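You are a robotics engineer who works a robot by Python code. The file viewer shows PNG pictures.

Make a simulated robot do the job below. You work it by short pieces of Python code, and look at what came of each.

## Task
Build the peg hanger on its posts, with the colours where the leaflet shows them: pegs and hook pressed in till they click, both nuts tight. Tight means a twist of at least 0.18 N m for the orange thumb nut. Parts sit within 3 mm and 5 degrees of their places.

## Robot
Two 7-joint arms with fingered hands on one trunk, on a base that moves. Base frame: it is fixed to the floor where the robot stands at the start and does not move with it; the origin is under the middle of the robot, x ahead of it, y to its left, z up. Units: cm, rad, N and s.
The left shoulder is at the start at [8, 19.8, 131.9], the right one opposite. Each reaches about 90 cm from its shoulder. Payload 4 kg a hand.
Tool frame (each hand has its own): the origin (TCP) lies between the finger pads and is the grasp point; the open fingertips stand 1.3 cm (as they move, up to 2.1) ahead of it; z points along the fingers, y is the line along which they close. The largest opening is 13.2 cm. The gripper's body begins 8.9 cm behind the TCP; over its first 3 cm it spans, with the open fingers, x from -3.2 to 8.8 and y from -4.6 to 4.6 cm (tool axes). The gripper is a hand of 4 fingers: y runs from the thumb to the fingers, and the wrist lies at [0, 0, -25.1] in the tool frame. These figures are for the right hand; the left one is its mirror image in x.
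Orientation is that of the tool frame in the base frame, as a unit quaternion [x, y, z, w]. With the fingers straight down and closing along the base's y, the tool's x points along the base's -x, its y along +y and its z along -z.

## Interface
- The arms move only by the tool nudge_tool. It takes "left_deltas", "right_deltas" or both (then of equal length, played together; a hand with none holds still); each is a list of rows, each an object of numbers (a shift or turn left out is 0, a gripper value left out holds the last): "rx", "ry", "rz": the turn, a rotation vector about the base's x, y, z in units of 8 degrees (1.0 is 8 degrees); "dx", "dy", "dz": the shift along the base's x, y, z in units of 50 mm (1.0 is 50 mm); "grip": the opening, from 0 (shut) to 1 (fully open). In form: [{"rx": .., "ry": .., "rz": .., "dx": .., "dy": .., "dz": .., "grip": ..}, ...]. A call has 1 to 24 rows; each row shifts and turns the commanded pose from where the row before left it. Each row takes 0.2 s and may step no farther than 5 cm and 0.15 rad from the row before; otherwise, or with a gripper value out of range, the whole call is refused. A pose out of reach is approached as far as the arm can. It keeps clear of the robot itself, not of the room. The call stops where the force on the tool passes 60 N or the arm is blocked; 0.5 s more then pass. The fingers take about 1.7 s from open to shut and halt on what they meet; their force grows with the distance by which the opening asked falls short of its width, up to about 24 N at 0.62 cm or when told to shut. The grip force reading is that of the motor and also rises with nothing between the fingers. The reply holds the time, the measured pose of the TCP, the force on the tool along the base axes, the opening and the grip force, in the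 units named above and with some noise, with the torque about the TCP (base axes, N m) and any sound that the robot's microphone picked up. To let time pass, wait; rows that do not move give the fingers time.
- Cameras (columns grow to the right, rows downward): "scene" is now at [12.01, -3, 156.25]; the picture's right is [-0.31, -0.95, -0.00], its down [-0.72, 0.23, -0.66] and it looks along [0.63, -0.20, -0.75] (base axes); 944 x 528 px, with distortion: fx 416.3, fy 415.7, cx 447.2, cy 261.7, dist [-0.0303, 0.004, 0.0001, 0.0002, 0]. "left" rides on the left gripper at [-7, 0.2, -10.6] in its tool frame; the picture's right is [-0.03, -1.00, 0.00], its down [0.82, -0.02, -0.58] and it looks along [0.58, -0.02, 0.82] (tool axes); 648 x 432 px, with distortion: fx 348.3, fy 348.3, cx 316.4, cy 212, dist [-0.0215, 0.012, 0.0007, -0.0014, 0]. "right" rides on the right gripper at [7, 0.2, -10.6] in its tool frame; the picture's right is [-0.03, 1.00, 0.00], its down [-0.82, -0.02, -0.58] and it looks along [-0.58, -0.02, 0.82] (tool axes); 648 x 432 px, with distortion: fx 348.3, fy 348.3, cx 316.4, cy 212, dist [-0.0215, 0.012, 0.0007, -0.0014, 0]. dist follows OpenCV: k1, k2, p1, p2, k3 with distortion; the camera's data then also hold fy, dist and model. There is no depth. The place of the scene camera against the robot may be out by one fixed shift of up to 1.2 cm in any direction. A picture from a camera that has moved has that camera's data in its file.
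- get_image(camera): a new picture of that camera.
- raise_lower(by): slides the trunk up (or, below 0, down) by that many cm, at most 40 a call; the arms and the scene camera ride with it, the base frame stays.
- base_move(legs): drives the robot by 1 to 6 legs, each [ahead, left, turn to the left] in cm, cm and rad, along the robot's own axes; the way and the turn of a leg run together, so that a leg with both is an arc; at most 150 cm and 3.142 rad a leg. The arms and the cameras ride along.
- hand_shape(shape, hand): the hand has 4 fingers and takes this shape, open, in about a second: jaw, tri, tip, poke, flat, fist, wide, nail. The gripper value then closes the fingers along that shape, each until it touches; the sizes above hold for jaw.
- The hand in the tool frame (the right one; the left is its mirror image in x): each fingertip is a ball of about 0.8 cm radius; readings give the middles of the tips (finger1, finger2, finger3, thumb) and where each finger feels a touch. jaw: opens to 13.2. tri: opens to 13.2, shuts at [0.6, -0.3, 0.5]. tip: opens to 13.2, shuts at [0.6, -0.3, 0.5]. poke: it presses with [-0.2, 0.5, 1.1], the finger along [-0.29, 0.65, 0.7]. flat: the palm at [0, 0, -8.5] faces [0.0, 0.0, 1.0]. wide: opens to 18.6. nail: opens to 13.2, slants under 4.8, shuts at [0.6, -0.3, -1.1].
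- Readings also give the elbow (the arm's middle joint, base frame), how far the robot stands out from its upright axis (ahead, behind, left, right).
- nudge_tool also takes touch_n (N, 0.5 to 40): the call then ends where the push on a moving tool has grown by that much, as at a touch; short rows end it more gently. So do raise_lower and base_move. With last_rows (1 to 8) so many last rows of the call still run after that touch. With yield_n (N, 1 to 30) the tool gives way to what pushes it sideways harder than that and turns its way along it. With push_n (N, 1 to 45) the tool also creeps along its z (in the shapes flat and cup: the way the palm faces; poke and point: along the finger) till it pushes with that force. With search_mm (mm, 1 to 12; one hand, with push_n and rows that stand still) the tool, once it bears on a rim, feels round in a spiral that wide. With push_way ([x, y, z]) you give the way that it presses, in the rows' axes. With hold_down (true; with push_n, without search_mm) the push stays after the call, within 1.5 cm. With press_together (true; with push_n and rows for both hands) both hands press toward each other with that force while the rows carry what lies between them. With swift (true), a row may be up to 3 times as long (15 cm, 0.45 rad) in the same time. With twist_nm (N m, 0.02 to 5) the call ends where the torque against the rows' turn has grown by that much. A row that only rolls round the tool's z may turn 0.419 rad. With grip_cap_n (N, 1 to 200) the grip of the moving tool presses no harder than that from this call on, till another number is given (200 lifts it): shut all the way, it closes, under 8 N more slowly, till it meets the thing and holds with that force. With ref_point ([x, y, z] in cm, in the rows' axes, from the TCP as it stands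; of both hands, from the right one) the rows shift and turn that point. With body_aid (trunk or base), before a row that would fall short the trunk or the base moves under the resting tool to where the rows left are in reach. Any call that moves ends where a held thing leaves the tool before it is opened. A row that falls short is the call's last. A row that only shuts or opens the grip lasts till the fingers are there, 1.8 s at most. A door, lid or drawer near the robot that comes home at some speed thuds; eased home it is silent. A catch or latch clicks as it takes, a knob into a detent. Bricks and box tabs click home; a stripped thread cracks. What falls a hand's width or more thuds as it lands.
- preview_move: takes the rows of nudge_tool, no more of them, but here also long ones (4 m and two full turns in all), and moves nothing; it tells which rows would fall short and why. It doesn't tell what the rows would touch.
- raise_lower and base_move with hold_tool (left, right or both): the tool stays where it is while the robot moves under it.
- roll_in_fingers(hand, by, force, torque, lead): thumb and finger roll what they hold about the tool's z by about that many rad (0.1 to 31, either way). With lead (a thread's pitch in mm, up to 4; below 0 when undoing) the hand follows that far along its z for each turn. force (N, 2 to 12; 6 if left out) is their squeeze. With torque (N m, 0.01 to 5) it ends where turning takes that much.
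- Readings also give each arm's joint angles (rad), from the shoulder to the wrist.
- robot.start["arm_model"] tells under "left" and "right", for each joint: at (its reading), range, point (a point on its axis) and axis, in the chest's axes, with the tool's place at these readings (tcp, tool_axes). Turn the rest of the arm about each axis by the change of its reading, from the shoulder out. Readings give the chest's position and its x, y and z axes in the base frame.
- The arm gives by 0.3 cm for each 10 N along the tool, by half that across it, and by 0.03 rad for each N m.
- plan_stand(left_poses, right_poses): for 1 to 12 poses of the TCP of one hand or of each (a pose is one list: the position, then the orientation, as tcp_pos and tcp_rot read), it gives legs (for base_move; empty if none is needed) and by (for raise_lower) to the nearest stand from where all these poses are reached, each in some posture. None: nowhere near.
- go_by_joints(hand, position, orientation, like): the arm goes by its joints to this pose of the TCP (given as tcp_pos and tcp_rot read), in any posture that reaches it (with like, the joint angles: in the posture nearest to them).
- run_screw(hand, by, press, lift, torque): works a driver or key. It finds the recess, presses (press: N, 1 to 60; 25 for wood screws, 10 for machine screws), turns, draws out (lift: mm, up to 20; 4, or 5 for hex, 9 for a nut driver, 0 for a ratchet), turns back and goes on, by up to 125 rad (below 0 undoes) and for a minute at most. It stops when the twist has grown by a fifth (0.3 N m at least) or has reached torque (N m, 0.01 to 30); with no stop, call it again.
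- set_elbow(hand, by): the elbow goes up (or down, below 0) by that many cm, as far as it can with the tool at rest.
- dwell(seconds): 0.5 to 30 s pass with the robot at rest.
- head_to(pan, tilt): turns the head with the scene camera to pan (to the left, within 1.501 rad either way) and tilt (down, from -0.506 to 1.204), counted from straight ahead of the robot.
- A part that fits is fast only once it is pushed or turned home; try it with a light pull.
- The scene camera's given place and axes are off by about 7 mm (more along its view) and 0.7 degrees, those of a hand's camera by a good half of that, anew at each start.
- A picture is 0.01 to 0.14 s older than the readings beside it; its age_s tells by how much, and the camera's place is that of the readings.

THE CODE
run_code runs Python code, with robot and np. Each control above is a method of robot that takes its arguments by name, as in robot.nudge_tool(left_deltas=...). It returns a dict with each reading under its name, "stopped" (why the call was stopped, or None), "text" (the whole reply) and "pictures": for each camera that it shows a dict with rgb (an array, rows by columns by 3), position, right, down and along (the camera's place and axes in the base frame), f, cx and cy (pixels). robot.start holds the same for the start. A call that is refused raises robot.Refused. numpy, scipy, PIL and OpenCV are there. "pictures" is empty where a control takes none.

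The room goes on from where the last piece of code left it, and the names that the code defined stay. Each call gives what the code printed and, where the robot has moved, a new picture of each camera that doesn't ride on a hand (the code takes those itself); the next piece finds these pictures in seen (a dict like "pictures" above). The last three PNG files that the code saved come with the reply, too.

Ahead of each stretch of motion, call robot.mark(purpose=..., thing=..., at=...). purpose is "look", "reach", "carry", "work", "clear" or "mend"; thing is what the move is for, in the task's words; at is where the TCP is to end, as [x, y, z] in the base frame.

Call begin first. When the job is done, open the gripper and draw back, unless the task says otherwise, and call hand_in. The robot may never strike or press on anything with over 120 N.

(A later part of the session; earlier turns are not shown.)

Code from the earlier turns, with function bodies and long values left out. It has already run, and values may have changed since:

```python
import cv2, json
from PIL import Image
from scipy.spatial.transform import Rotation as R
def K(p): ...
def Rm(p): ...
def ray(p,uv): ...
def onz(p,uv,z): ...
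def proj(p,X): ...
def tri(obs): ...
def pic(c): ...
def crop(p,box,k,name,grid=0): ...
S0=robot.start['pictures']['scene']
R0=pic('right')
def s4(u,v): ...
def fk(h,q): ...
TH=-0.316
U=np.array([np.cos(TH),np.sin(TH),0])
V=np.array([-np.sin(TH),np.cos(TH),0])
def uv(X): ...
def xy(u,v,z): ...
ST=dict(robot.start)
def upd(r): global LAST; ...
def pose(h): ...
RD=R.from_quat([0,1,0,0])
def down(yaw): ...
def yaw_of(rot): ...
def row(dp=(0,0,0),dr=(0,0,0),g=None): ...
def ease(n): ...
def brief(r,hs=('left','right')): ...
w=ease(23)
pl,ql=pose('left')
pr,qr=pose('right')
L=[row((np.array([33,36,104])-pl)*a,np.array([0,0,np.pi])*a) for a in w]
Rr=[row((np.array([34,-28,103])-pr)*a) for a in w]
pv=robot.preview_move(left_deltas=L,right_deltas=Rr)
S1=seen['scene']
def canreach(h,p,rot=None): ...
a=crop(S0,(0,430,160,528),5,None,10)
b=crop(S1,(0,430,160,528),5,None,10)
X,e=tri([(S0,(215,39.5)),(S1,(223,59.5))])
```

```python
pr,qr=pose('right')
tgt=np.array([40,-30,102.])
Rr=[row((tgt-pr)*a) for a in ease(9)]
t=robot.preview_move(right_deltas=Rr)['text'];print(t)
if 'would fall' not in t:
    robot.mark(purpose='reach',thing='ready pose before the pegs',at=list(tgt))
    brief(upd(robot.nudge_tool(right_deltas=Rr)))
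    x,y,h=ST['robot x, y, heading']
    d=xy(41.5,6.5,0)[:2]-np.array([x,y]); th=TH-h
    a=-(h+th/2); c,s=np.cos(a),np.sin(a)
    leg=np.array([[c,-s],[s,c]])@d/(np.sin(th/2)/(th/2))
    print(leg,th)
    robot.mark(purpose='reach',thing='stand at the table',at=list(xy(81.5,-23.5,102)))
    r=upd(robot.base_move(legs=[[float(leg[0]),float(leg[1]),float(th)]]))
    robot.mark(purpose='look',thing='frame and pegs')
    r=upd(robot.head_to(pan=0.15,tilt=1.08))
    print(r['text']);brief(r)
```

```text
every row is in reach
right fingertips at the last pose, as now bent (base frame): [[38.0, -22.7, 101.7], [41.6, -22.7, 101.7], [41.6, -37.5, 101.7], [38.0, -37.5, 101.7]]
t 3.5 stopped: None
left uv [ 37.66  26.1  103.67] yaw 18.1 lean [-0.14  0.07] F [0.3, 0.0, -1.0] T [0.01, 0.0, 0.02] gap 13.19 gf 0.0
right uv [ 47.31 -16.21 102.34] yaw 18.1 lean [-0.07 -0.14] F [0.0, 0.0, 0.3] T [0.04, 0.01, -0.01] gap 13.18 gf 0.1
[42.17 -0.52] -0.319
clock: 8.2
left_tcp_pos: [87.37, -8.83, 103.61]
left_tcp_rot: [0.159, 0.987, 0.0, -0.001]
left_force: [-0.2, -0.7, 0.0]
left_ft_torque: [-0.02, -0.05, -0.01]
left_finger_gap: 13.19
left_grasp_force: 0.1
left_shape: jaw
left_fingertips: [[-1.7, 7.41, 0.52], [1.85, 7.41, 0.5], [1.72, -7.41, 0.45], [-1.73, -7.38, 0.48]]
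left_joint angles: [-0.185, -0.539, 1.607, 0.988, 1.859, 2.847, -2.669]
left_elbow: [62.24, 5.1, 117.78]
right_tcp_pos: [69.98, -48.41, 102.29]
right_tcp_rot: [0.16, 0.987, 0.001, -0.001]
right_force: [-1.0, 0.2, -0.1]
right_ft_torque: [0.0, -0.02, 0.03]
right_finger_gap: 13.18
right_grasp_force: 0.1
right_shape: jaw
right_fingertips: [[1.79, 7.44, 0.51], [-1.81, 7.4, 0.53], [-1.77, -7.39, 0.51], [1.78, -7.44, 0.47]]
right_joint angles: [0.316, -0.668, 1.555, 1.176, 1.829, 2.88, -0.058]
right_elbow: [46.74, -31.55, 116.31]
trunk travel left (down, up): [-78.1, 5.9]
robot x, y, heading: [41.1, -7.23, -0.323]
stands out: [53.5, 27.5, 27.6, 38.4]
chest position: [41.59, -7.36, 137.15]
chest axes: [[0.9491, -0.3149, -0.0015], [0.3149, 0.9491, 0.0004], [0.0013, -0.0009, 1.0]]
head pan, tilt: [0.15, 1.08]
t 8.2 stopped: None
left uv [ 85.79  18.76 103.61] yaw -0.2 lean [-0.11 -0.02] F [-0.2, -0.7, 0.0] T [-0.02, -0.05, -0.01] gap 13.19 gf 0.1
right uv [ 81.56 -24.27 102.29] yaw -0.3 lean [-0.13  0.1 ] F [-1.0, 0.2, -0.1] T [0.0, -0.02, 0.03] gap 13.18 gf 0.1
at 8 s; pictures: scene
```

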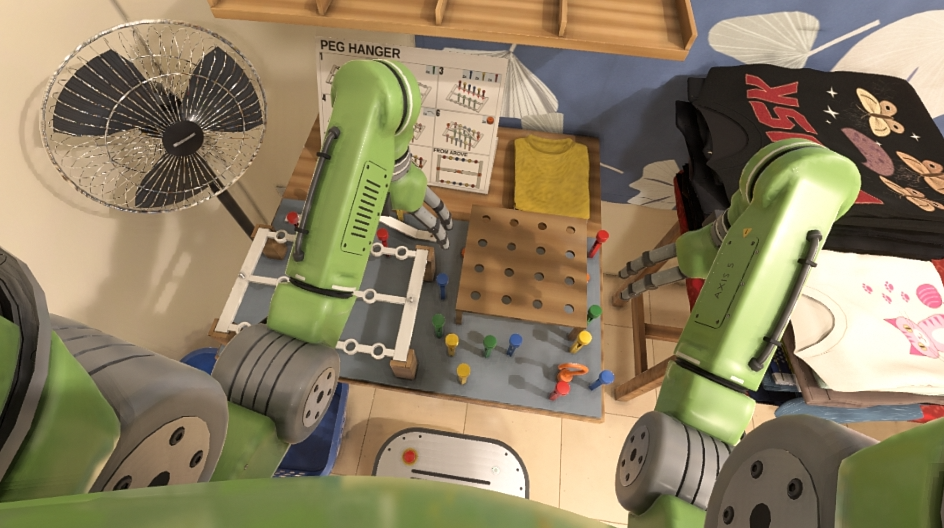

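```python
S2=seen['scene'];L2=pic('left');R2=pic('right')
crop(L2,(0,0,648,432),2,'left.png');crop(R2,(0,0,648,432),2,'right.png');crop(S2,(380,60,640,430),3.5,'a.png')
```

```text
at 8 s; pictures: left.png, right.png, a.png
```

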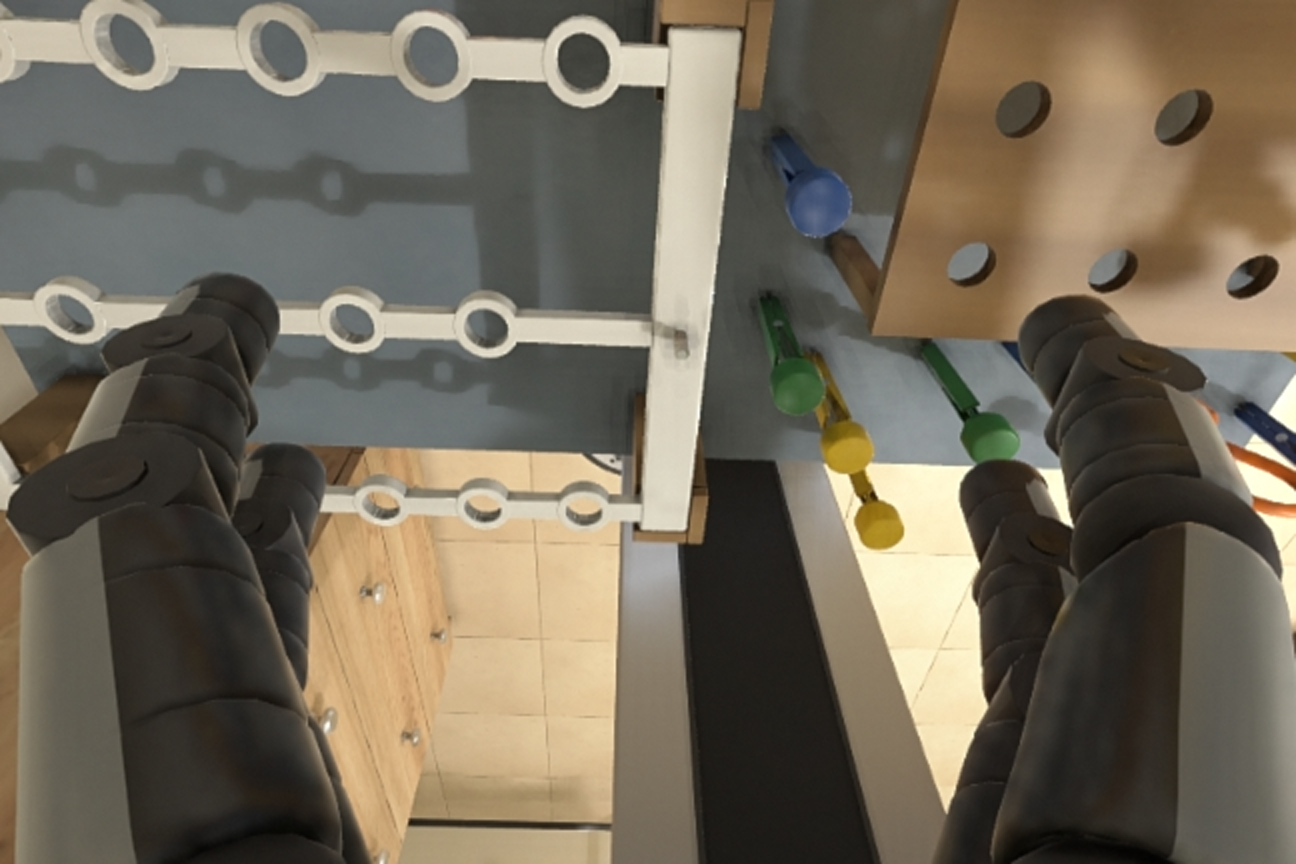

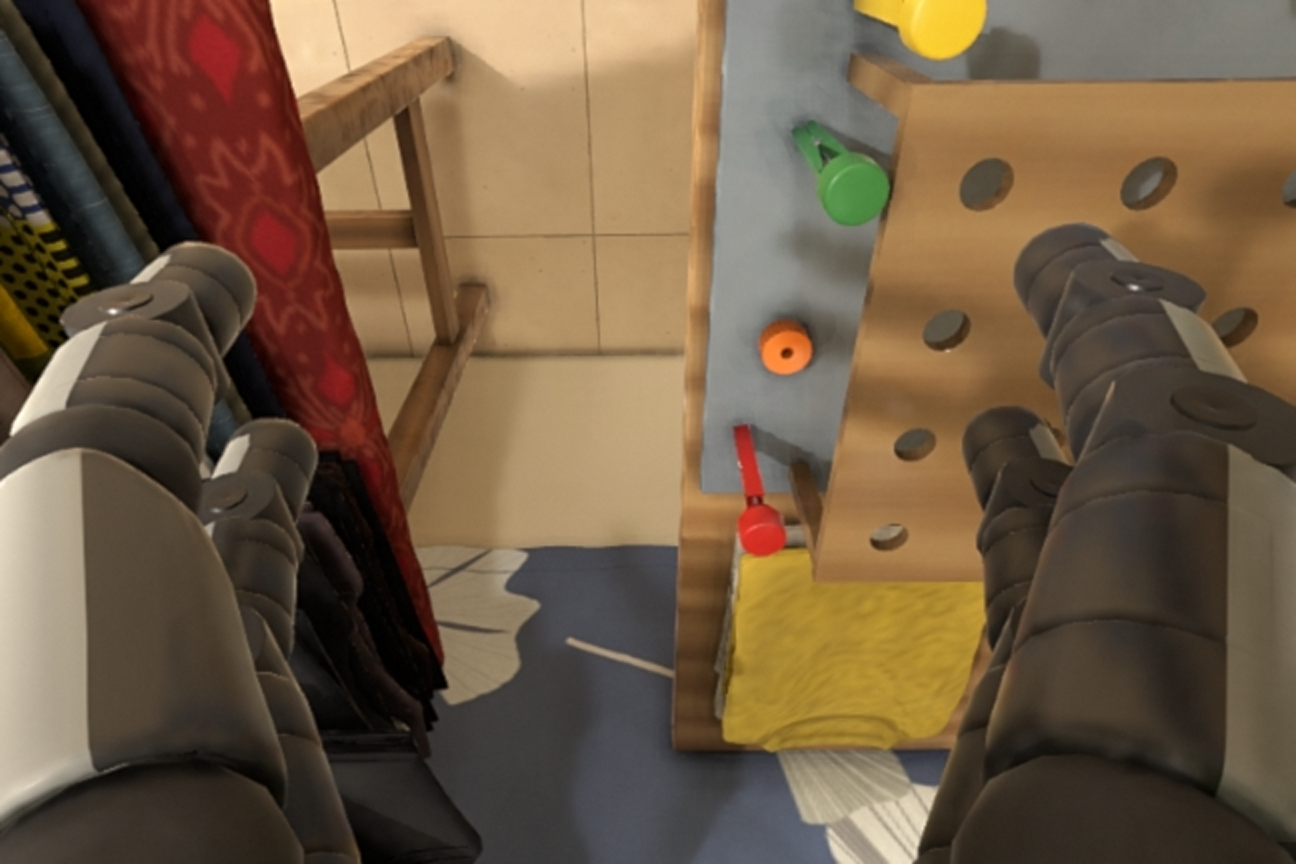

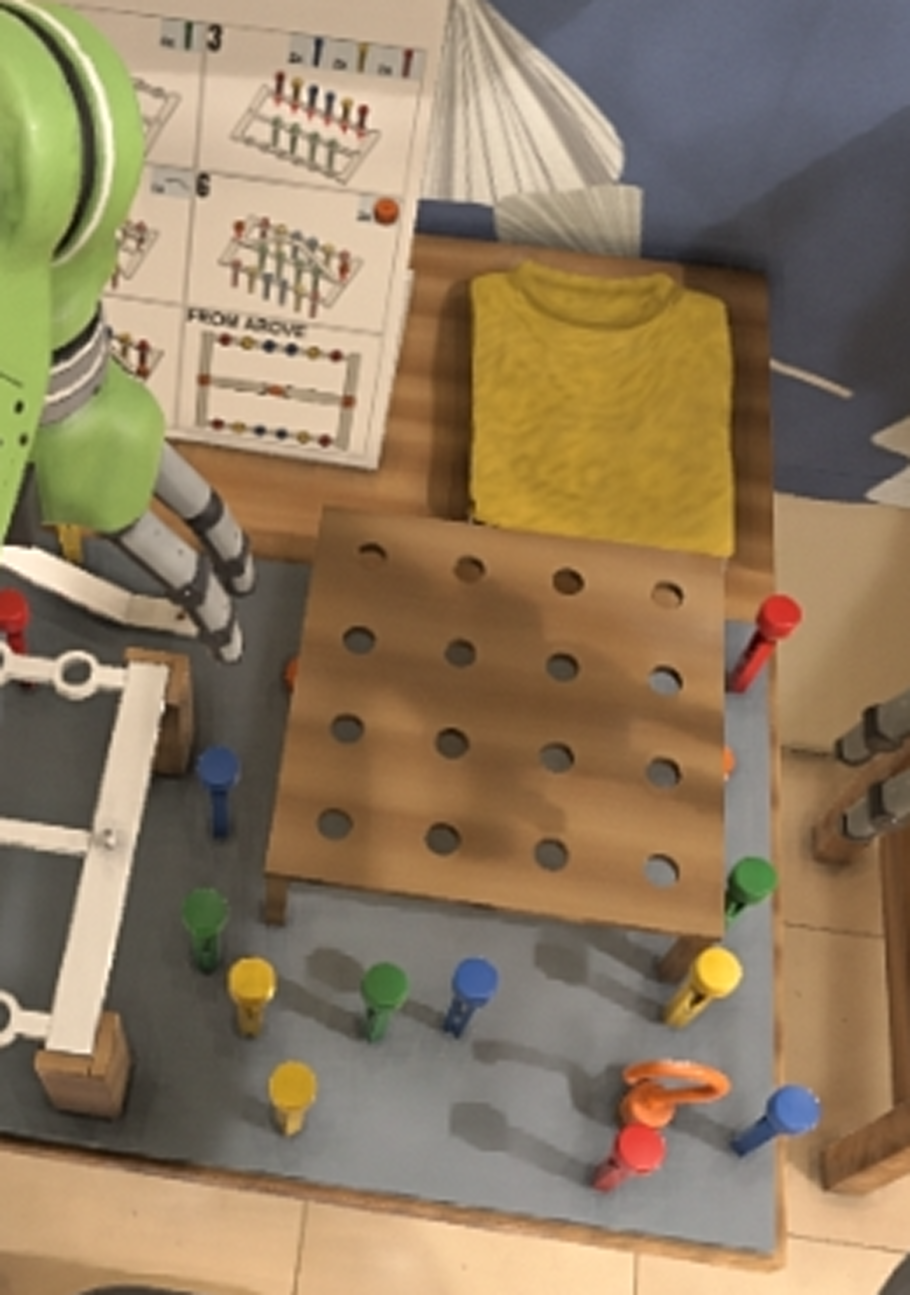

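```python
robot.mark(purpose='reach',thing='green peg',at=list(xy(98,41,95)))
r=upd(robot.hand_shape(shape='tri',hand='left'));print(r['text'])
L3=pic('left');crop(L3,(0,0,648,432),2,'left.png')
```

```text
clock: 9.1
left_tcp_pos: [87.37, -8.82, 103.62]
left_tcp_rot: [0.159, 0.987, 0.0, -0.001]
left_force: [-0.3, 0.0, 0.4]
left_ft_torque: [-0.03, 0.01, 0.01]
left_finger_gap: 13.19
left_grasp_force: 0.0
left_shape: tri
left_fingertips: [[-1.7, 7.41, 0.52], [1.85, 7.41, 0.5], [1.72, -7.41, 0.45], [-1.73, -7.38, 0.48]]
left_joint angles: [-0.185, -0.539, 1.607, 0.988, 1.859, 2.847, -2.669]
left_elbow: [62.24, 5.1, 117.78]
right_tcp_pos: [69.97, -48.41, 102.3]
right_tcp_rot: [0.16, 0.987, 0.001, -0.001]
right_force: [-0.4, 0.0, 0.5]
right_ft_torque: [0.01, 0.04, 0.02]
right_finger_gap: 13.18
right_grasp_force: 0.1
right_shape: jaw
right_fingertips: [[1.79, 7.44, 0.51], [-1.81, 7.4, 0.53], [-1.77, -7.39, 0.51], [1.78, -7.44, 0.47]]
right_joint angles: [0.316, -0.668, 1.555, 1.176, 1.829, 2.88, -0.058]
right_elbow: [46.74, -31.55, 116.31]
trunk travel left (down, up): [-78.1, 5.9]
robot x, y, heading: [41.1, -7.23, -0.323]
stands out: [53.5, 27.5, 27.6, 38.4]
chest position: [41.59, -7.35, 137.15]
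chest axes: [[0.9491, -0.3149, -0.0015], [0.3149, 0.9491, 0.0003], [0.0013, -0.0008, 1.0]]
head pan, tilt: [0.15, 1.08]
at 9 s; pictures: scene, left.png
```

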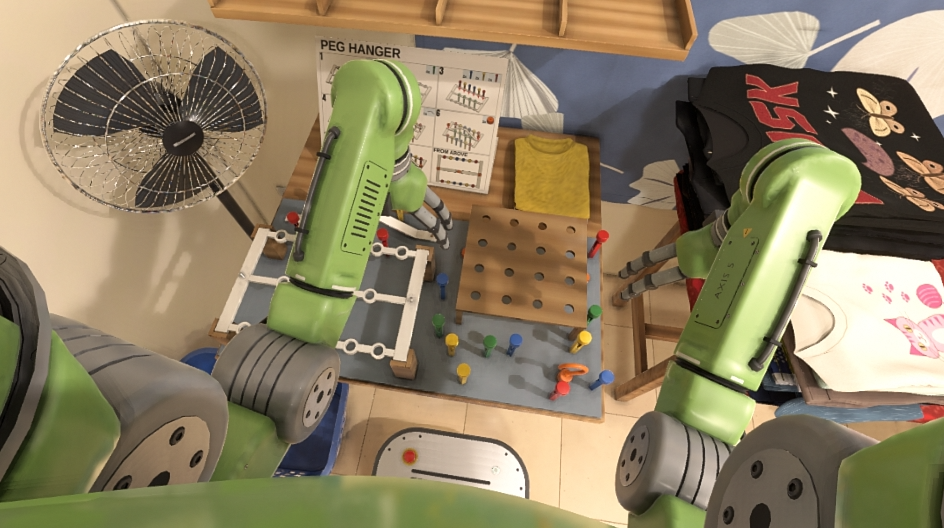

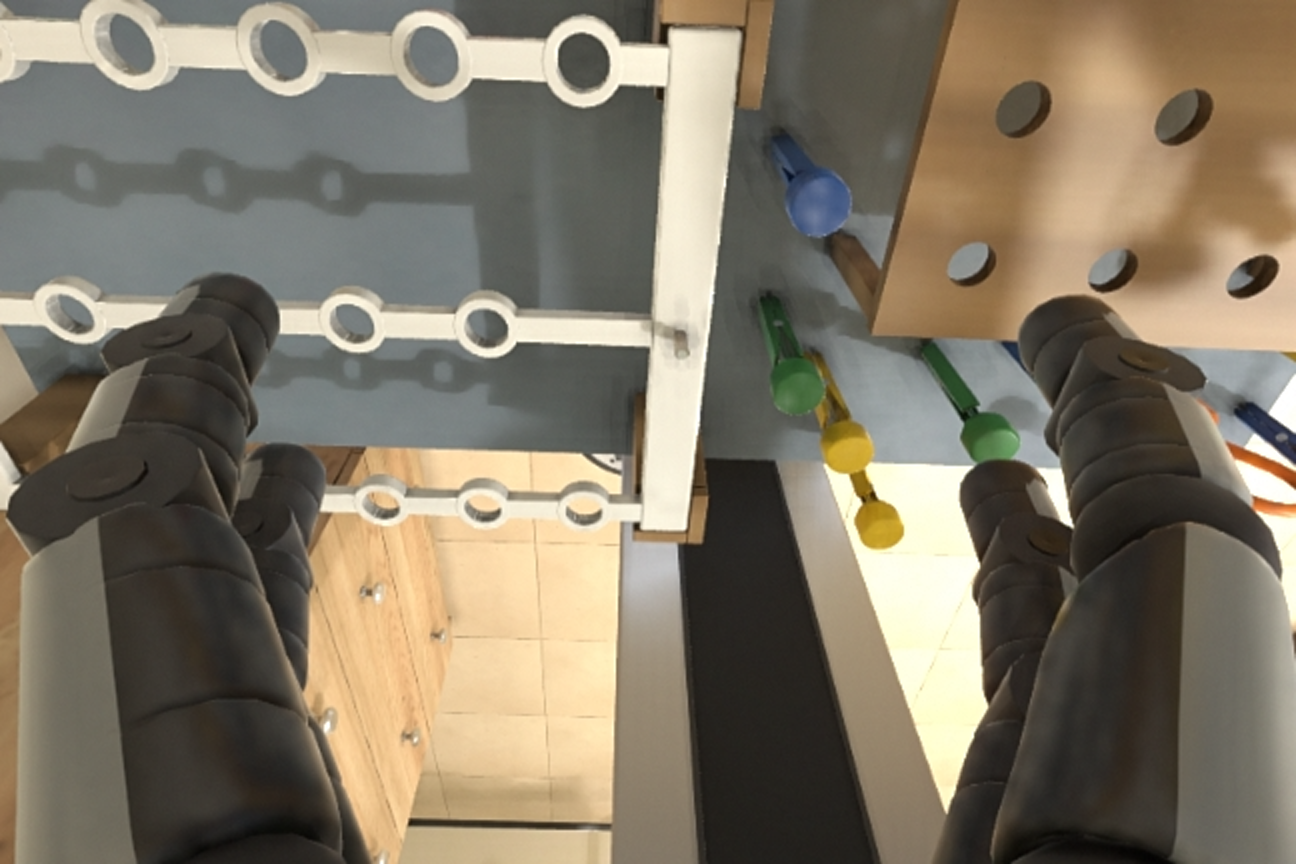

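```python
GR={'left':1.0,'right':1.0}
def mkrows(h,p1,q1=None,g=None,n=None,step=3.2,rstep=0.14,start=None):
    p0,q0=pose(h) if start is None else start
    dp=np.array(p1)-p0; dr=np.zeros(3) if q1 is None else (q1*q0.inv()).as_rotvec()
    if n is None:
        k=max(np.linalg.norm(dp)/step,np.linalg.norm(dr)/rstep); n=1 if k<.5 else 2 if k<1.5 else int(np.ceil(k))+1
    w=ease(n);c=np.cumsum(w)
    return [row(dp*a,dr*a,None if g is None else GR[h]+(g-GR[h])*cc) for a,cc in zip(w,c)]
def run(h,rows,check=True,**kw):
    if check:
        t=robot.preview_move(**{h+'_deltas':rows})['text']
        if 'would fall' in t: raise RuntimeError(t)
    r=upd(robot.nudge_tool(**{h+'_deltas':rows},**kw))
    for x in rows:
        if 'grip' in x: GR[h]=x['grip']
    return r
def dn(deg): return down(TH+np.radians(deg))
PICS=[]
def snap(c,tag=''):
    p=pic(c); p=dict(p); p['cam']=c; p['tag']=tag
    if c!='scene': p['tcp']=pose(c); p['tips']=np.array(ST[c+'_fingertips']); p['gap']=ST[c+'_finger_gap']
    PICS.append(p); return p
for p,c in ((L2,'left'),(R2,'right')):
    p['cam']=c;p['tcp']=pose(c);p['tips']=np.array(ST[c+'_fingertips'])
r=run('left',mkrows('left',xy(84,36,101),dn(90),g=0.65));brief(r,['left']);print(ST['left_fingertips'])
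L4=snap('left');S4=snap('scene')
crop(L4,(0,0,648,432),2,'left.png')
```

```text
t 12.3 stopped: None
left uv [ 83.94  36.18 101.07] yaw 90.0 lean [-0.37  0.27] F [0.1, -0.6, -0.8] T [0.02, 0.01, 0.02] gap 8.77 gf 0.0
[[-1.79, 5.09, 0.49], [1.76, 5.13, 0.47], [1.83, -5.09, 0.56], [-1.78, -5.18, 0.56]]
at 12 s; pictures: scene, left.png
```

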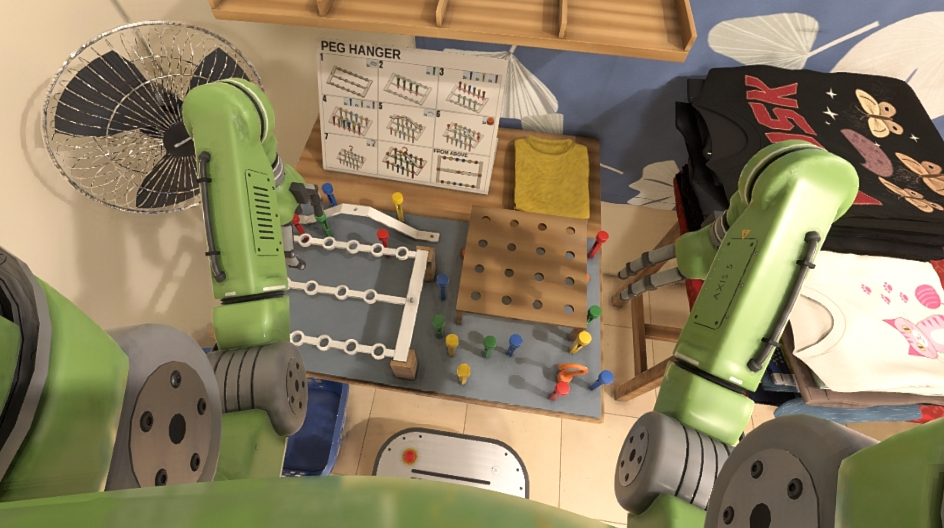

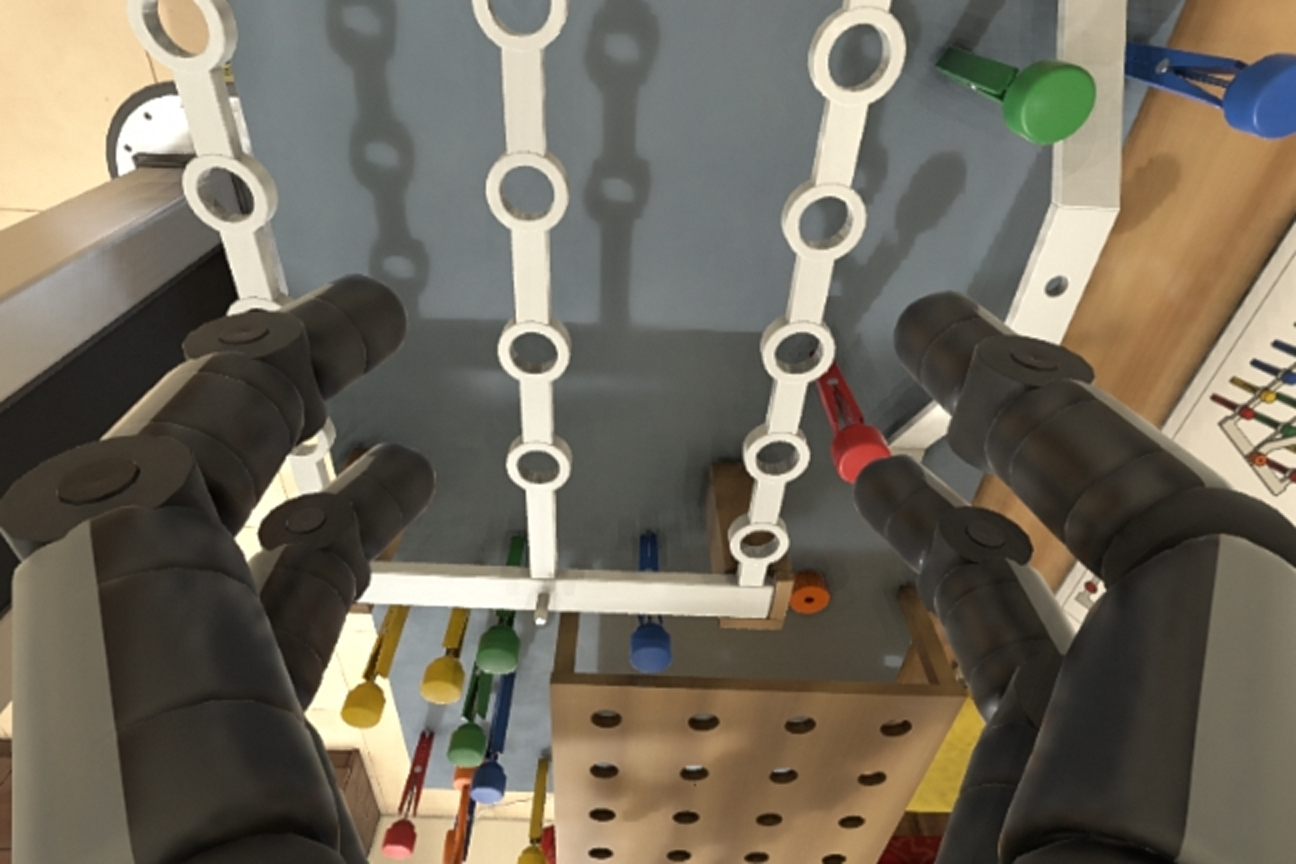

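```python
r=run('left',mkrows('left',xy(93,44,98),dn(179.5),g=0.32));brief(r,['left']);print(ST['left_fingertips'])
L5=snap('left');S5=snap('scene')
crop(L5,(0,0,648,432),2,'left.png');crop(S4,(312,35,505,200),7,'a.png')
```

```text
t 16.2 stopped: None
left uv [92.9  44.05 97.89] yaw 179.5 lean [0.27 0.51] F [0.1, -0.2, -0.3] T [-0.02, 0.01, 0.0] gap 4.14 gf 0.0
[[-1.8, 2.97, 0.52], [1.66, 2.77, 0.48], [1.83, -2.88, 0.53], [-1.83, -2.91, 0.51]]
at 16 s; pictures: scene, left.png, a.png
```

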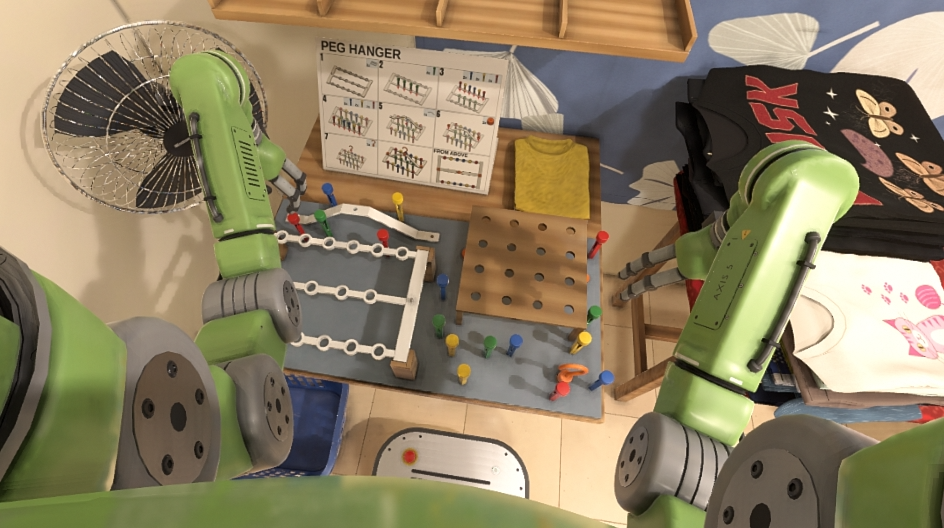

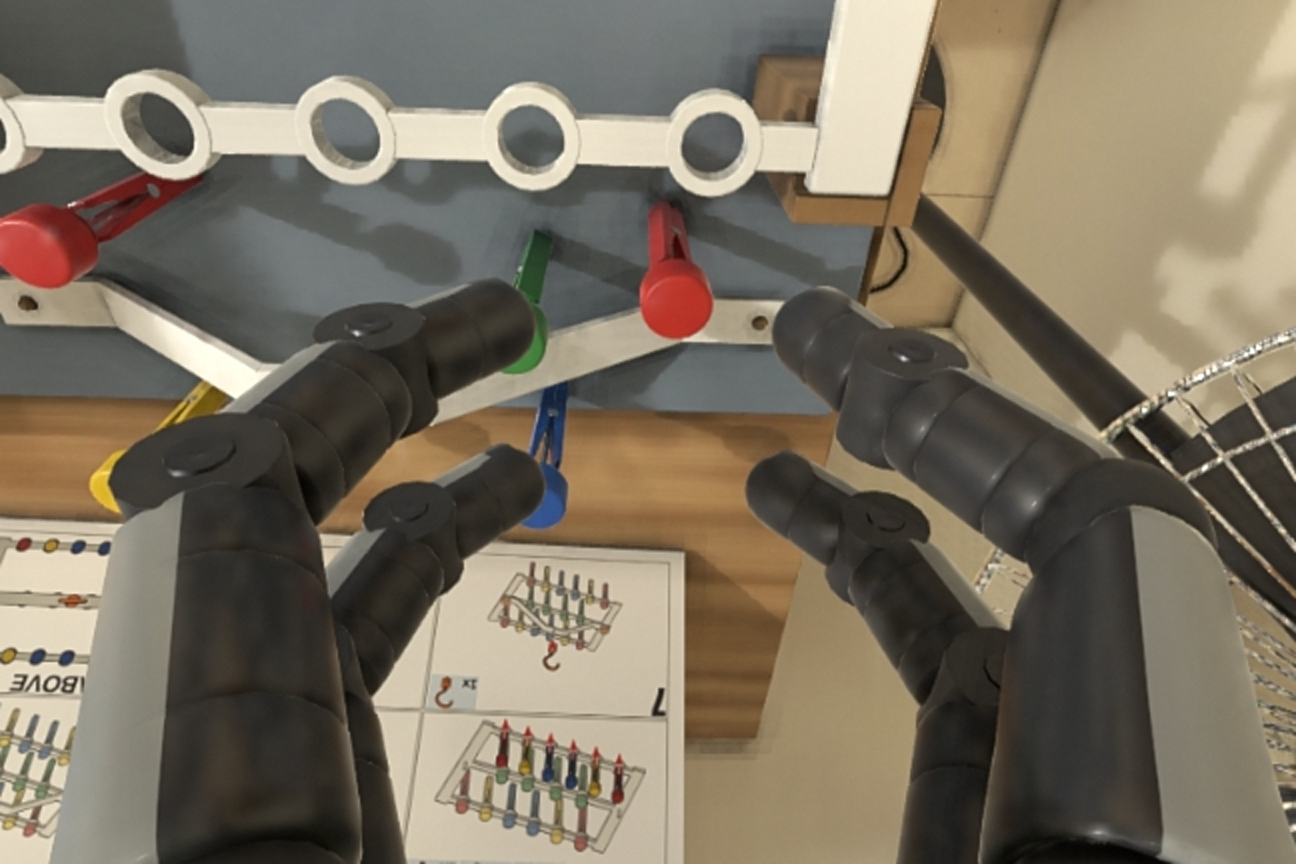

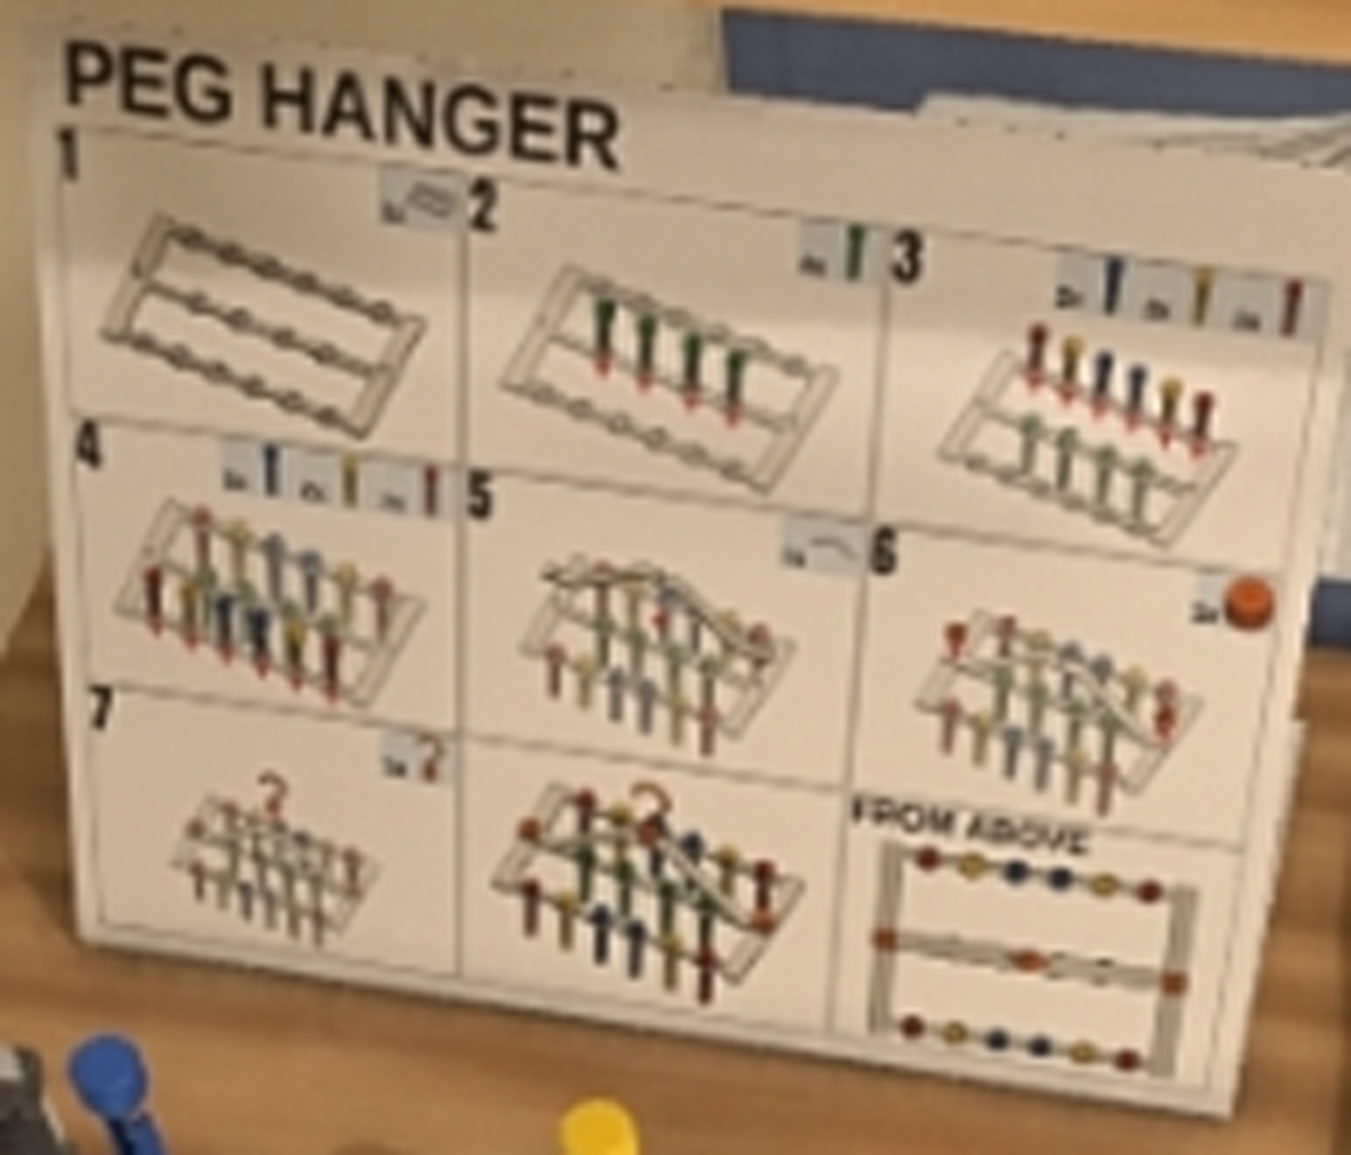

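```python
from scipy.optimize import least_squares
from scipy.ndimage import map_coordinates, gaussian_filter
def mount(p):
    t,q=p['tcp']; return q.inv().apply(np.array(p['position'])-t), q.inv()*R.from_matrix(Rm(p))
for p in (L2,L4,L5,R2):
    a,b=mount(p); print(np.round(a,3).tolist(),np.round(b.as_matrix().T,4).tolist())
CAL={'left':np.zeros(6),'right':np.zeros(6),'scene':np.zeros(6)}
def cal(p,c=None):
    c=CAL[p['cam']] if c is None else c
    M=Rm(p); q=dict(p); q['position']=np.array(p['position'])+M@c[:3]
    M2=M@R.from_rotvec(c[3:]).as_matrix(); q['right'],q['down'],q['along']=M2.T
    return q
for p in (S0,S1,S2): p['cam']='scene'
R0['cam']='right'
h2=lambda u,v:np.array([u/2-.25,v/2-.25])
OBS=[]
for p,d in ((L2,dict(F0=(583,61),F1=(432,56),F2=(279,50),F3=(124,43),M0=(485,324),M1=(351,320),M3=(69,311),N0=(583,505),N1=(483,503),N2=(381,501))),
 (L4,dict(F0=(759,541),F1=(777,454),F2=(797,350),F3=(824,220),F4=(858,56),M0=(538,463),M1=(534,350),M2=(527,192),N3=(229,194),N4=(183,17))),
 (L5,dict(F5=(714,142),F4=(531,136),F3=(346,130),F2=(158,124)))):
    for n,q in d.items(): OBS.append([p,n,h2(*q)])
for n in sorted(set(o[1] for o in OBS)):
    ob=[(o[0],o[2]) for o in OBS if o[1]==n]
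    if len(ob)>1: X,e=tri(ob);print(n,uv(X),e)
```

```text
[-6.902, 0.338, -10.674] [[-0.0249, -0.9997, 0.0013], [0.8159, -0.021, -0.5778], [0.5776, -0.0133, 0.8162]]
[-6.996, 0.221, -10.686] [[-0.0263, -0.9997, 0.0007], [0.8153, -0.0219, -0.5786], [0.5784, -0.0146, 0.8156]]
[-6.98, 0.283, -10.595] [[-0.0272, -0.9996, 0.0], [0.8152, -0.0222, -0.5787], [0.5785, -0.0157, 0.8155]]
[7.006, 0.032, -10.434] [[-0.0236, 0.9997, 0.0016], [-0.8151, -0.0183, -0.5791], [-0.5789, -0.0149, 0.8153]]
F0 [89.59 20.79 89.09] [0.35, 0.35]
F1 [89.66 25.7  89.03] [0.38, 0.38]
F2 [89.93 30.83 88.68] [0.62, 0.32, 0.6]
F3 [90.02 35.84 88.75] [0.6, 0.34, 0.6]
F4 [91.99 40.14 82.7 ] [0.35, 0.35]
M0 [79.89 24.88 89.01] [0.27, 0.27]
M1 [79.99 30.26 89.02] [0.3, 0.3]
at 16 s; pictures: none, as the robot has not moved
```

```python
def ba(OBS,cams=('left',),P0=None,prior=(0.4,0.008),sig=0.4,flat=None,verbose=True):
    names=sorted(set(o[1] for o in OBS)); X0=[]
    for n in names:
        ob=[(cal(o[0]),o[2]) for o in OBS if o[1]==n]
        X0.append(P0[n] if P0 and n in P0 else onz(ob[0][0],ob[0][1],88.))
    nc=len(cams)*6
    def f(x):
        C=dict(CAL); C.update({c:x[6*i:6*i+6] for i,c in enumerate(cams)}); X=dict(zip(names,x[nc:].reshape(-1,3))); r=[]
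        cache={}
        for p,n,q in OBS:
            if id(p) not in cache: cache[id(p)]=cal(p,C[p['cam']])
            r+=list((proj(cache[id(p)],X[n])-q)/sig)
        for c in cams:
            k=1.7 if c=='scene' else 1
            r+=list(C[c][:3]/(prior[0]*k))+list(C[c][3:]/(prior[1]*k))
        for grp in flat or []:
            zs=np.array([X[n][2] for n in names if n[0] in grp]); r+=list((zs-zs.mean())/0.02)
        return np.array(r)
    s=least_squares(f,np.r_[np.concatenate([CAL[c] for c in cams]),np.ravel(X0)],loss='soft_l1',x_scale='jac')
    for i,c in enumerate(cams): CAL[c]=s.x[6*i:6*i+6]
    cov=np.linalg.pinv(s.jac.T@s.jac); sd=np.sqrt(np.diag(cov))
    res=s.fun[:2*len(OBS)].reshape(-1,2)*sig
    if verbose:
        for i,c in enumerate(cams): print(c,CAL[c][:3],np.degrees(CAL[c][3:]),'sd',sd[6*i:6*i+3],np.degrees(sd[6*i+3:6*i+6]))
        print('rms px',np.sqrt((res**2).mean()),'max',np.abs(res).max())
    return dict(zip(names,s.x[nc:].reshape(-1,3))),res
P,res=ba(OBS,flat=['FMN'])
for n in P: print(n,uv(P[n]))
print(res.T)
def rect(p,c,half=2.2,ppc=50,z=None):
    c=np.array(c); g=np.arange(-half,half,1/ppc); A,B=np.meshgrid(g,g)
    X=c+(-B.reshape(-1,1))*U+(-A.reshape(-1,1))*V
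    q=proj(p,X).reshape(len(g),len(g),2).astype(np.float32)
    return cv2.remap(p['rgb'],q[...,0],q[...,1],cv2.INTER_CUBIC)
ims=[]
for p,n,q in OBS:
    a=rect(cal(p),P[n],ppc=45); m=a.shape[0]//2
    cv2.drawMarker(a,(m,m),(255,0,0),cv2.MARKER_CROSS,10); cv2.putText(a,n,(2,14),0,.5,(255,0,0)); ims.append(a)
Image.fromarray(np.vstack([np.hstack(ims[i:i+6]) for i in range(0,24,6)])).save('a.png')
```

```text
left [-0.23 -0.44 -0.25] [-0.07 -0.17 -0.06] sd [0.1  0.34 0.46] [0.23 0.19 0.15]
rms px 0.2258759426678229 max 0.8056866516971013
F0 [89.68 21.01 88.64]
F1 [89.74 26.   88.63]
F2 [89.82 31.   88.63]
F3 [89.93 35.99 88.64]
F4 [90.03 40.94 88.64]
F5 [90.09 45.89 88.64]
M0 [79.81 25.24 88.63]
M1 [79.92 30.7  88.64]
M2 [79.99 36.61 88.64]
M3 [80.13 42.18 88.64]
N0 [70.05 21.43 88.64]
N1 [70.06 26.34 88.64]
N2 [70.07 31.35 88.64]
N3 [70.06 36.29 88.64]
N4 [70.29 41.41 88.64]
[[ 0.02 -0.26 -0.16  0.17  0.04  0.21  0.   -0.    0.    0.   -0.01 -0.52  0.12 -0.03 -0.38  0.62  0.37  0.    0.    0.    0.    0.07  0.07 -0.16]
 [-0.01 -0.22 -0.2  -0.06  0.81  0.38 -0.   -0.   -0.   -0.   -0.04  0.44 -0.03 -0.08  0.02 -0.08 -0.26 -0.   -0.    0.    0.    0.29  0.01 -0.24]]
at 16 s; pictures: a.png
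```

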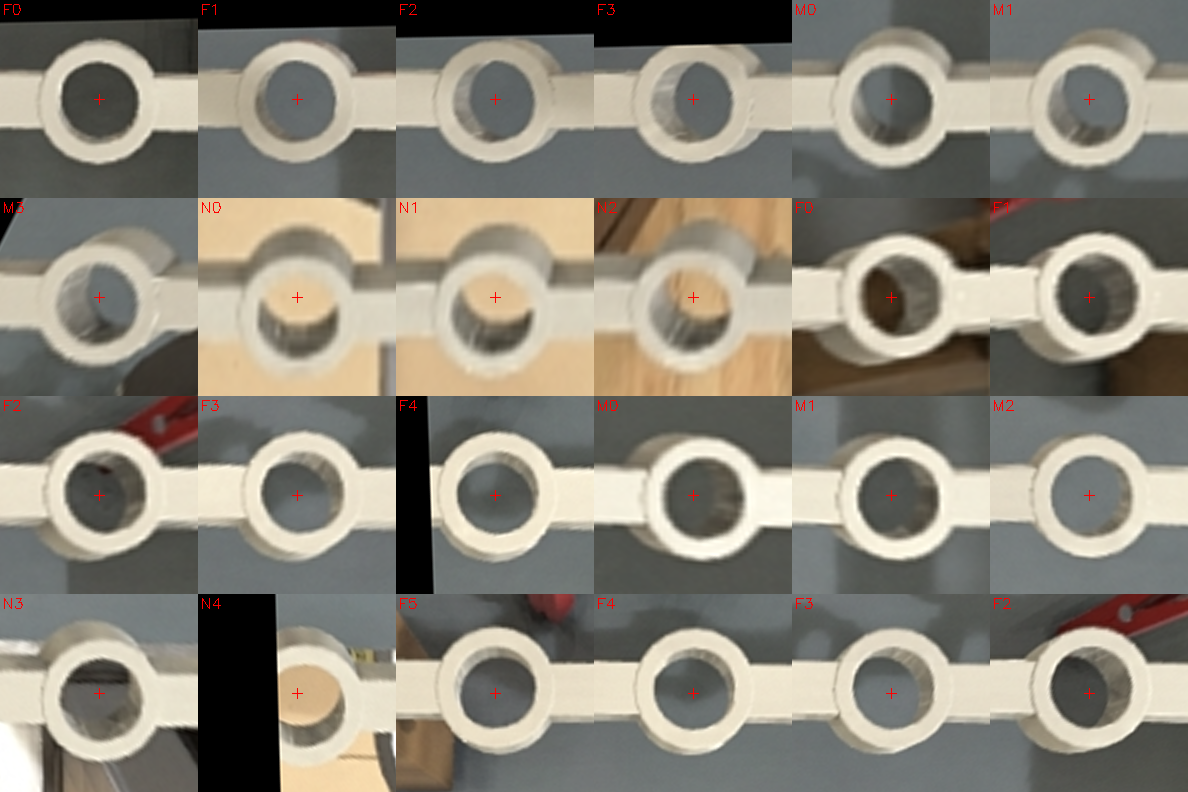

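```python
def samp(img,q): 
    q=np.asarray(q); return map_coordinates(img,[q[...,1],q[...,0]],order=3,mode='nearest',prefilter=False)
from scipy.ndimage import spline_filter
def chan(p,kind='lum'):
    key='_'+kind
    if key not in p:
        a=p['rgb'].astype(float)
        if kind=='lum': g=a.mean(2)
        p[key]=spline_filter(g,order=3)
    return p[key]
def fitring(p0,c,ri=0.9,ro=1.33,it=3,w=0.25):
    p=cal(p0); g=chan(p0); c=np.array(c,float); ang=np.linspace(0,2*np.pi,72,endpoint=False)
    D=np.c_[np.cos(ang),np.sin(ang)]@np.array([U,V])
    H,W=g.shape
    for k in range(it):
        pts=[];rr=[];ww=[]
        for r0,sg in ((ri,1),(ro,-1)):
            t=np.linspace(-w,w,41)
            X=c+(r0+t)[None,:,None]*D[:,None,:]
            q=proj(p,X.reshape(-1,3)).reshape(len(ang),-1,2)
            I=samp(g,q); dI=sg*np.gradient(I,axis=1)
            for j in range(len(ang)):
                if q[j].min()<1 or q[j,:,0].max()>W-2 or q[j,:,1].max()>H-2: continue
                if sg<0 and abs(np.sin(ang[j]))>0.8: continue
                m=dI[j].argmax()
                if m in(0,40) or dI[j,m]<0.8: continue
                pts.append(X[j,m,:2]);rr.append(0 if sg>0 else 1);ww.append(min(dI[j,m],4)/4)
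        pts=np.array(pts);rr=np.array(rr);ww=np.array(ww)
        if len(pts)<20: return None,None
        s=least_squares(lambda x:np.r_[ww*(np.linalg.norm(pts-x[:2],axis=1)-np.where(rr==0,x[2],x[3])),0.5*(x[2]-ri),0.5*(x[3]-ro)],np.r_[c[:2],ri,ro],loss='cauchy',f_scale=0.015)
        c[:2]=s.x[:2]; w=0.15
    return c,(s.x[2],s.x[3],len(pts),np.median(np.abs(s.fun)))
for o in OBS:
    p,n,q=o; c0=onz(cal(p),q,P[n][2]); c,info=fitring(p,c0)
    o[2]=proj(cal(p),c); print(n,uv(c),np.round(info,3).tolist(),o[2]-q)
P,res=ba(OBS,P0=P,flat=['FMN'],sig=0.25)
for n in P: print(n,uv(P[n]))
print(res.T)
def drawtips(p0,k=4,box=(150,110,500,280),name='a.png'):
    p=cal(p0); a=crop(p0,box,k,None); t,q=p0['tcp']
    for tp in p0['tips']:
        X=t+q.apply(tp); d=X-p['position']; d/=np.linalg.norm(d); e1=np.cross(d,[0,0,1.]);e1/=np.linalg.norm(e1);e2=np.cross(d,e1)
        an=np.linspace(0,2*np.pi,40); c=proj(p,X+0.8*(np.outer(np.cos(an),e1)+np.outer(np.sin(an),e2)))
        for u_,v_ in c: cv2.circle(a,(int((u_-box[0]+.5)*k),int((v_-box[1]+.5)*k)),1,(255,0,0),-1)
    if name: Image.fromarray(a).save(name)
    return a
Image.fromarray(np.vstack([drawtips(L4,name=None),drawtips(L5,name=None)])).save('a.png')
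```

```text
F0 [89.6  21.04 88.64] [0.906, 1.35, 114.0, 0.011] [-0.33  1.25]
F1 [89.68 26.03 88.63] [0.908, 1.34, 113.0, 0.007] [-0.68  0.67]
F2 [89.78 31.03 88.63] [0.91, 1.345, 105.0, 0.005] [-0.49  0.59]
F3 [89.87 36.02 88.64] [0.908, 1.347, 98.0, 0.007] [0.07 0.92]
M0 [79.67 25.22 88.63] [0.907, 1.35, 114.0, 0.008] [0.41 2.29]
M1 [79.78 30.72 88.64] [0.909, 1.345, 114.0, 0.009] [0.29 1.92]
M3 [79.98 42.23 88.64] [0.904, 1.358, 112.0, 0.01] [0.21 1.65]
N0 [69.62 21.41 88.64] [0.91, 1.336, 70.0, 0.008] [0.34 3.26]
N1 [69.69 26.41 88.64] [0.905, 1.346, 107.0, 0.008] [-0.32  2.78]
N2 [69.77 31.41 88.64] [0.906, 1.345, 114.0, 0.009] [-0.09  2.22]
F0 [89.7  20.8  88.64] [0.905, 1.355, 113.0, 0.01] [-0.01  1.62]
F1 [89.8  25.82 88.63] [0.909, 1.357, 112.0, 0.009] [-0.05  2.11]
F2 [89.89 30.85 88.63] [0.908, 1.352, 112.0, 0.008] [0.72 1.72]
F3 [89.99 35.87 88.64] [0.915, 1.345, 112.0, 0.007] [0.56 1.71]
F4 [90.09 40.89 88.64] [0.913, 1.349, 112.0, 0.005] [0.42 1.03]
M0 [79.74 25.   88.63] [0.912, 1.348, 114.0, 0.01] [-0.11  2.09]
M1 [79.85 30.54 88.64] [0.911, 1.349, 114.0, 0.004] [-0.49  1.6 ]
M2 [79.96 36.56 88.64] [0.912, 1.347, 114.0, 0.005] [-0.31  0.8 ]
N3 [69.91 36.24 88.64] [0.913, 1.352, 113.0, 0.007] [-2.06  0.63]
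N4 [70.02 41.26 88.64] [0.917, 1.345, 77.0, 0.006] [-3.74  2.89]
F5 [90.16 45.85 88.64] [0.852, 1.401, 102.0, 0.017] [-0.77  1.31]
F4 [90.13 40.91 88.64] [0.905, 1.34, 111.0, 0.006] [-0.31  2.16]
F3 [90.04 35.94 88.64] [0.908, 1.334, 114.0, 0.007] [-0.45  2.14]
F2 [89.95 30.95 88.63] [0.907, 1.341, 112.0, 0.006] [-0.04  2.32]
left [-0.09 -0.47 -0.25] [ 0.06 -0.41 -0.23] sd [0.07 0.34 0.46] [0.18 0.14 0.1 ]
rms px 0.09885926688149216 max 0.3010092595932292
F0 [89.69 21.03 88.71]
F1 [89.77 26.01 88.71]
F2 [89.87 31.01 88.71]
F3 [89.96 36.   88.73]
F4 [90.05 40.97 88.72]
F5 [90.07 45.87 88.72]
M0 [79.79 25.19 88.72]
M1 [79.89 30.68 88.73]
M2 [80.   36.66 88.72]
M3 [80.07 42.21 88.72]
N0 [69.82 21.39 88.72]
N1 [69.87 26.38 88.72]
N2 [69.93 31.37 88.72]
N3 [69.95 36.33 88.72]
N4 [70.06 41.34 88.72]
[[-0.04 -0.06 -0.1   0.05  0.09  0.1  -0.   -0.   -0.   -0.    0.12 -0.02  0.06 -0.1  -0.3   0.19  0.09  0.   -0.    0.    0.    0.17 -0.03 -0.13]
 [ 0.07 -0.   -0.16 -0.08  0.19  0.08  0.    0.    0.    0.    0.09  0.09 -0.05 -0.11  0.12 -0.15 -0.12 -0.    0.   -0.   -0.    0.2   0.02 -0.16]]
at 16 s; pictures: a.png
```

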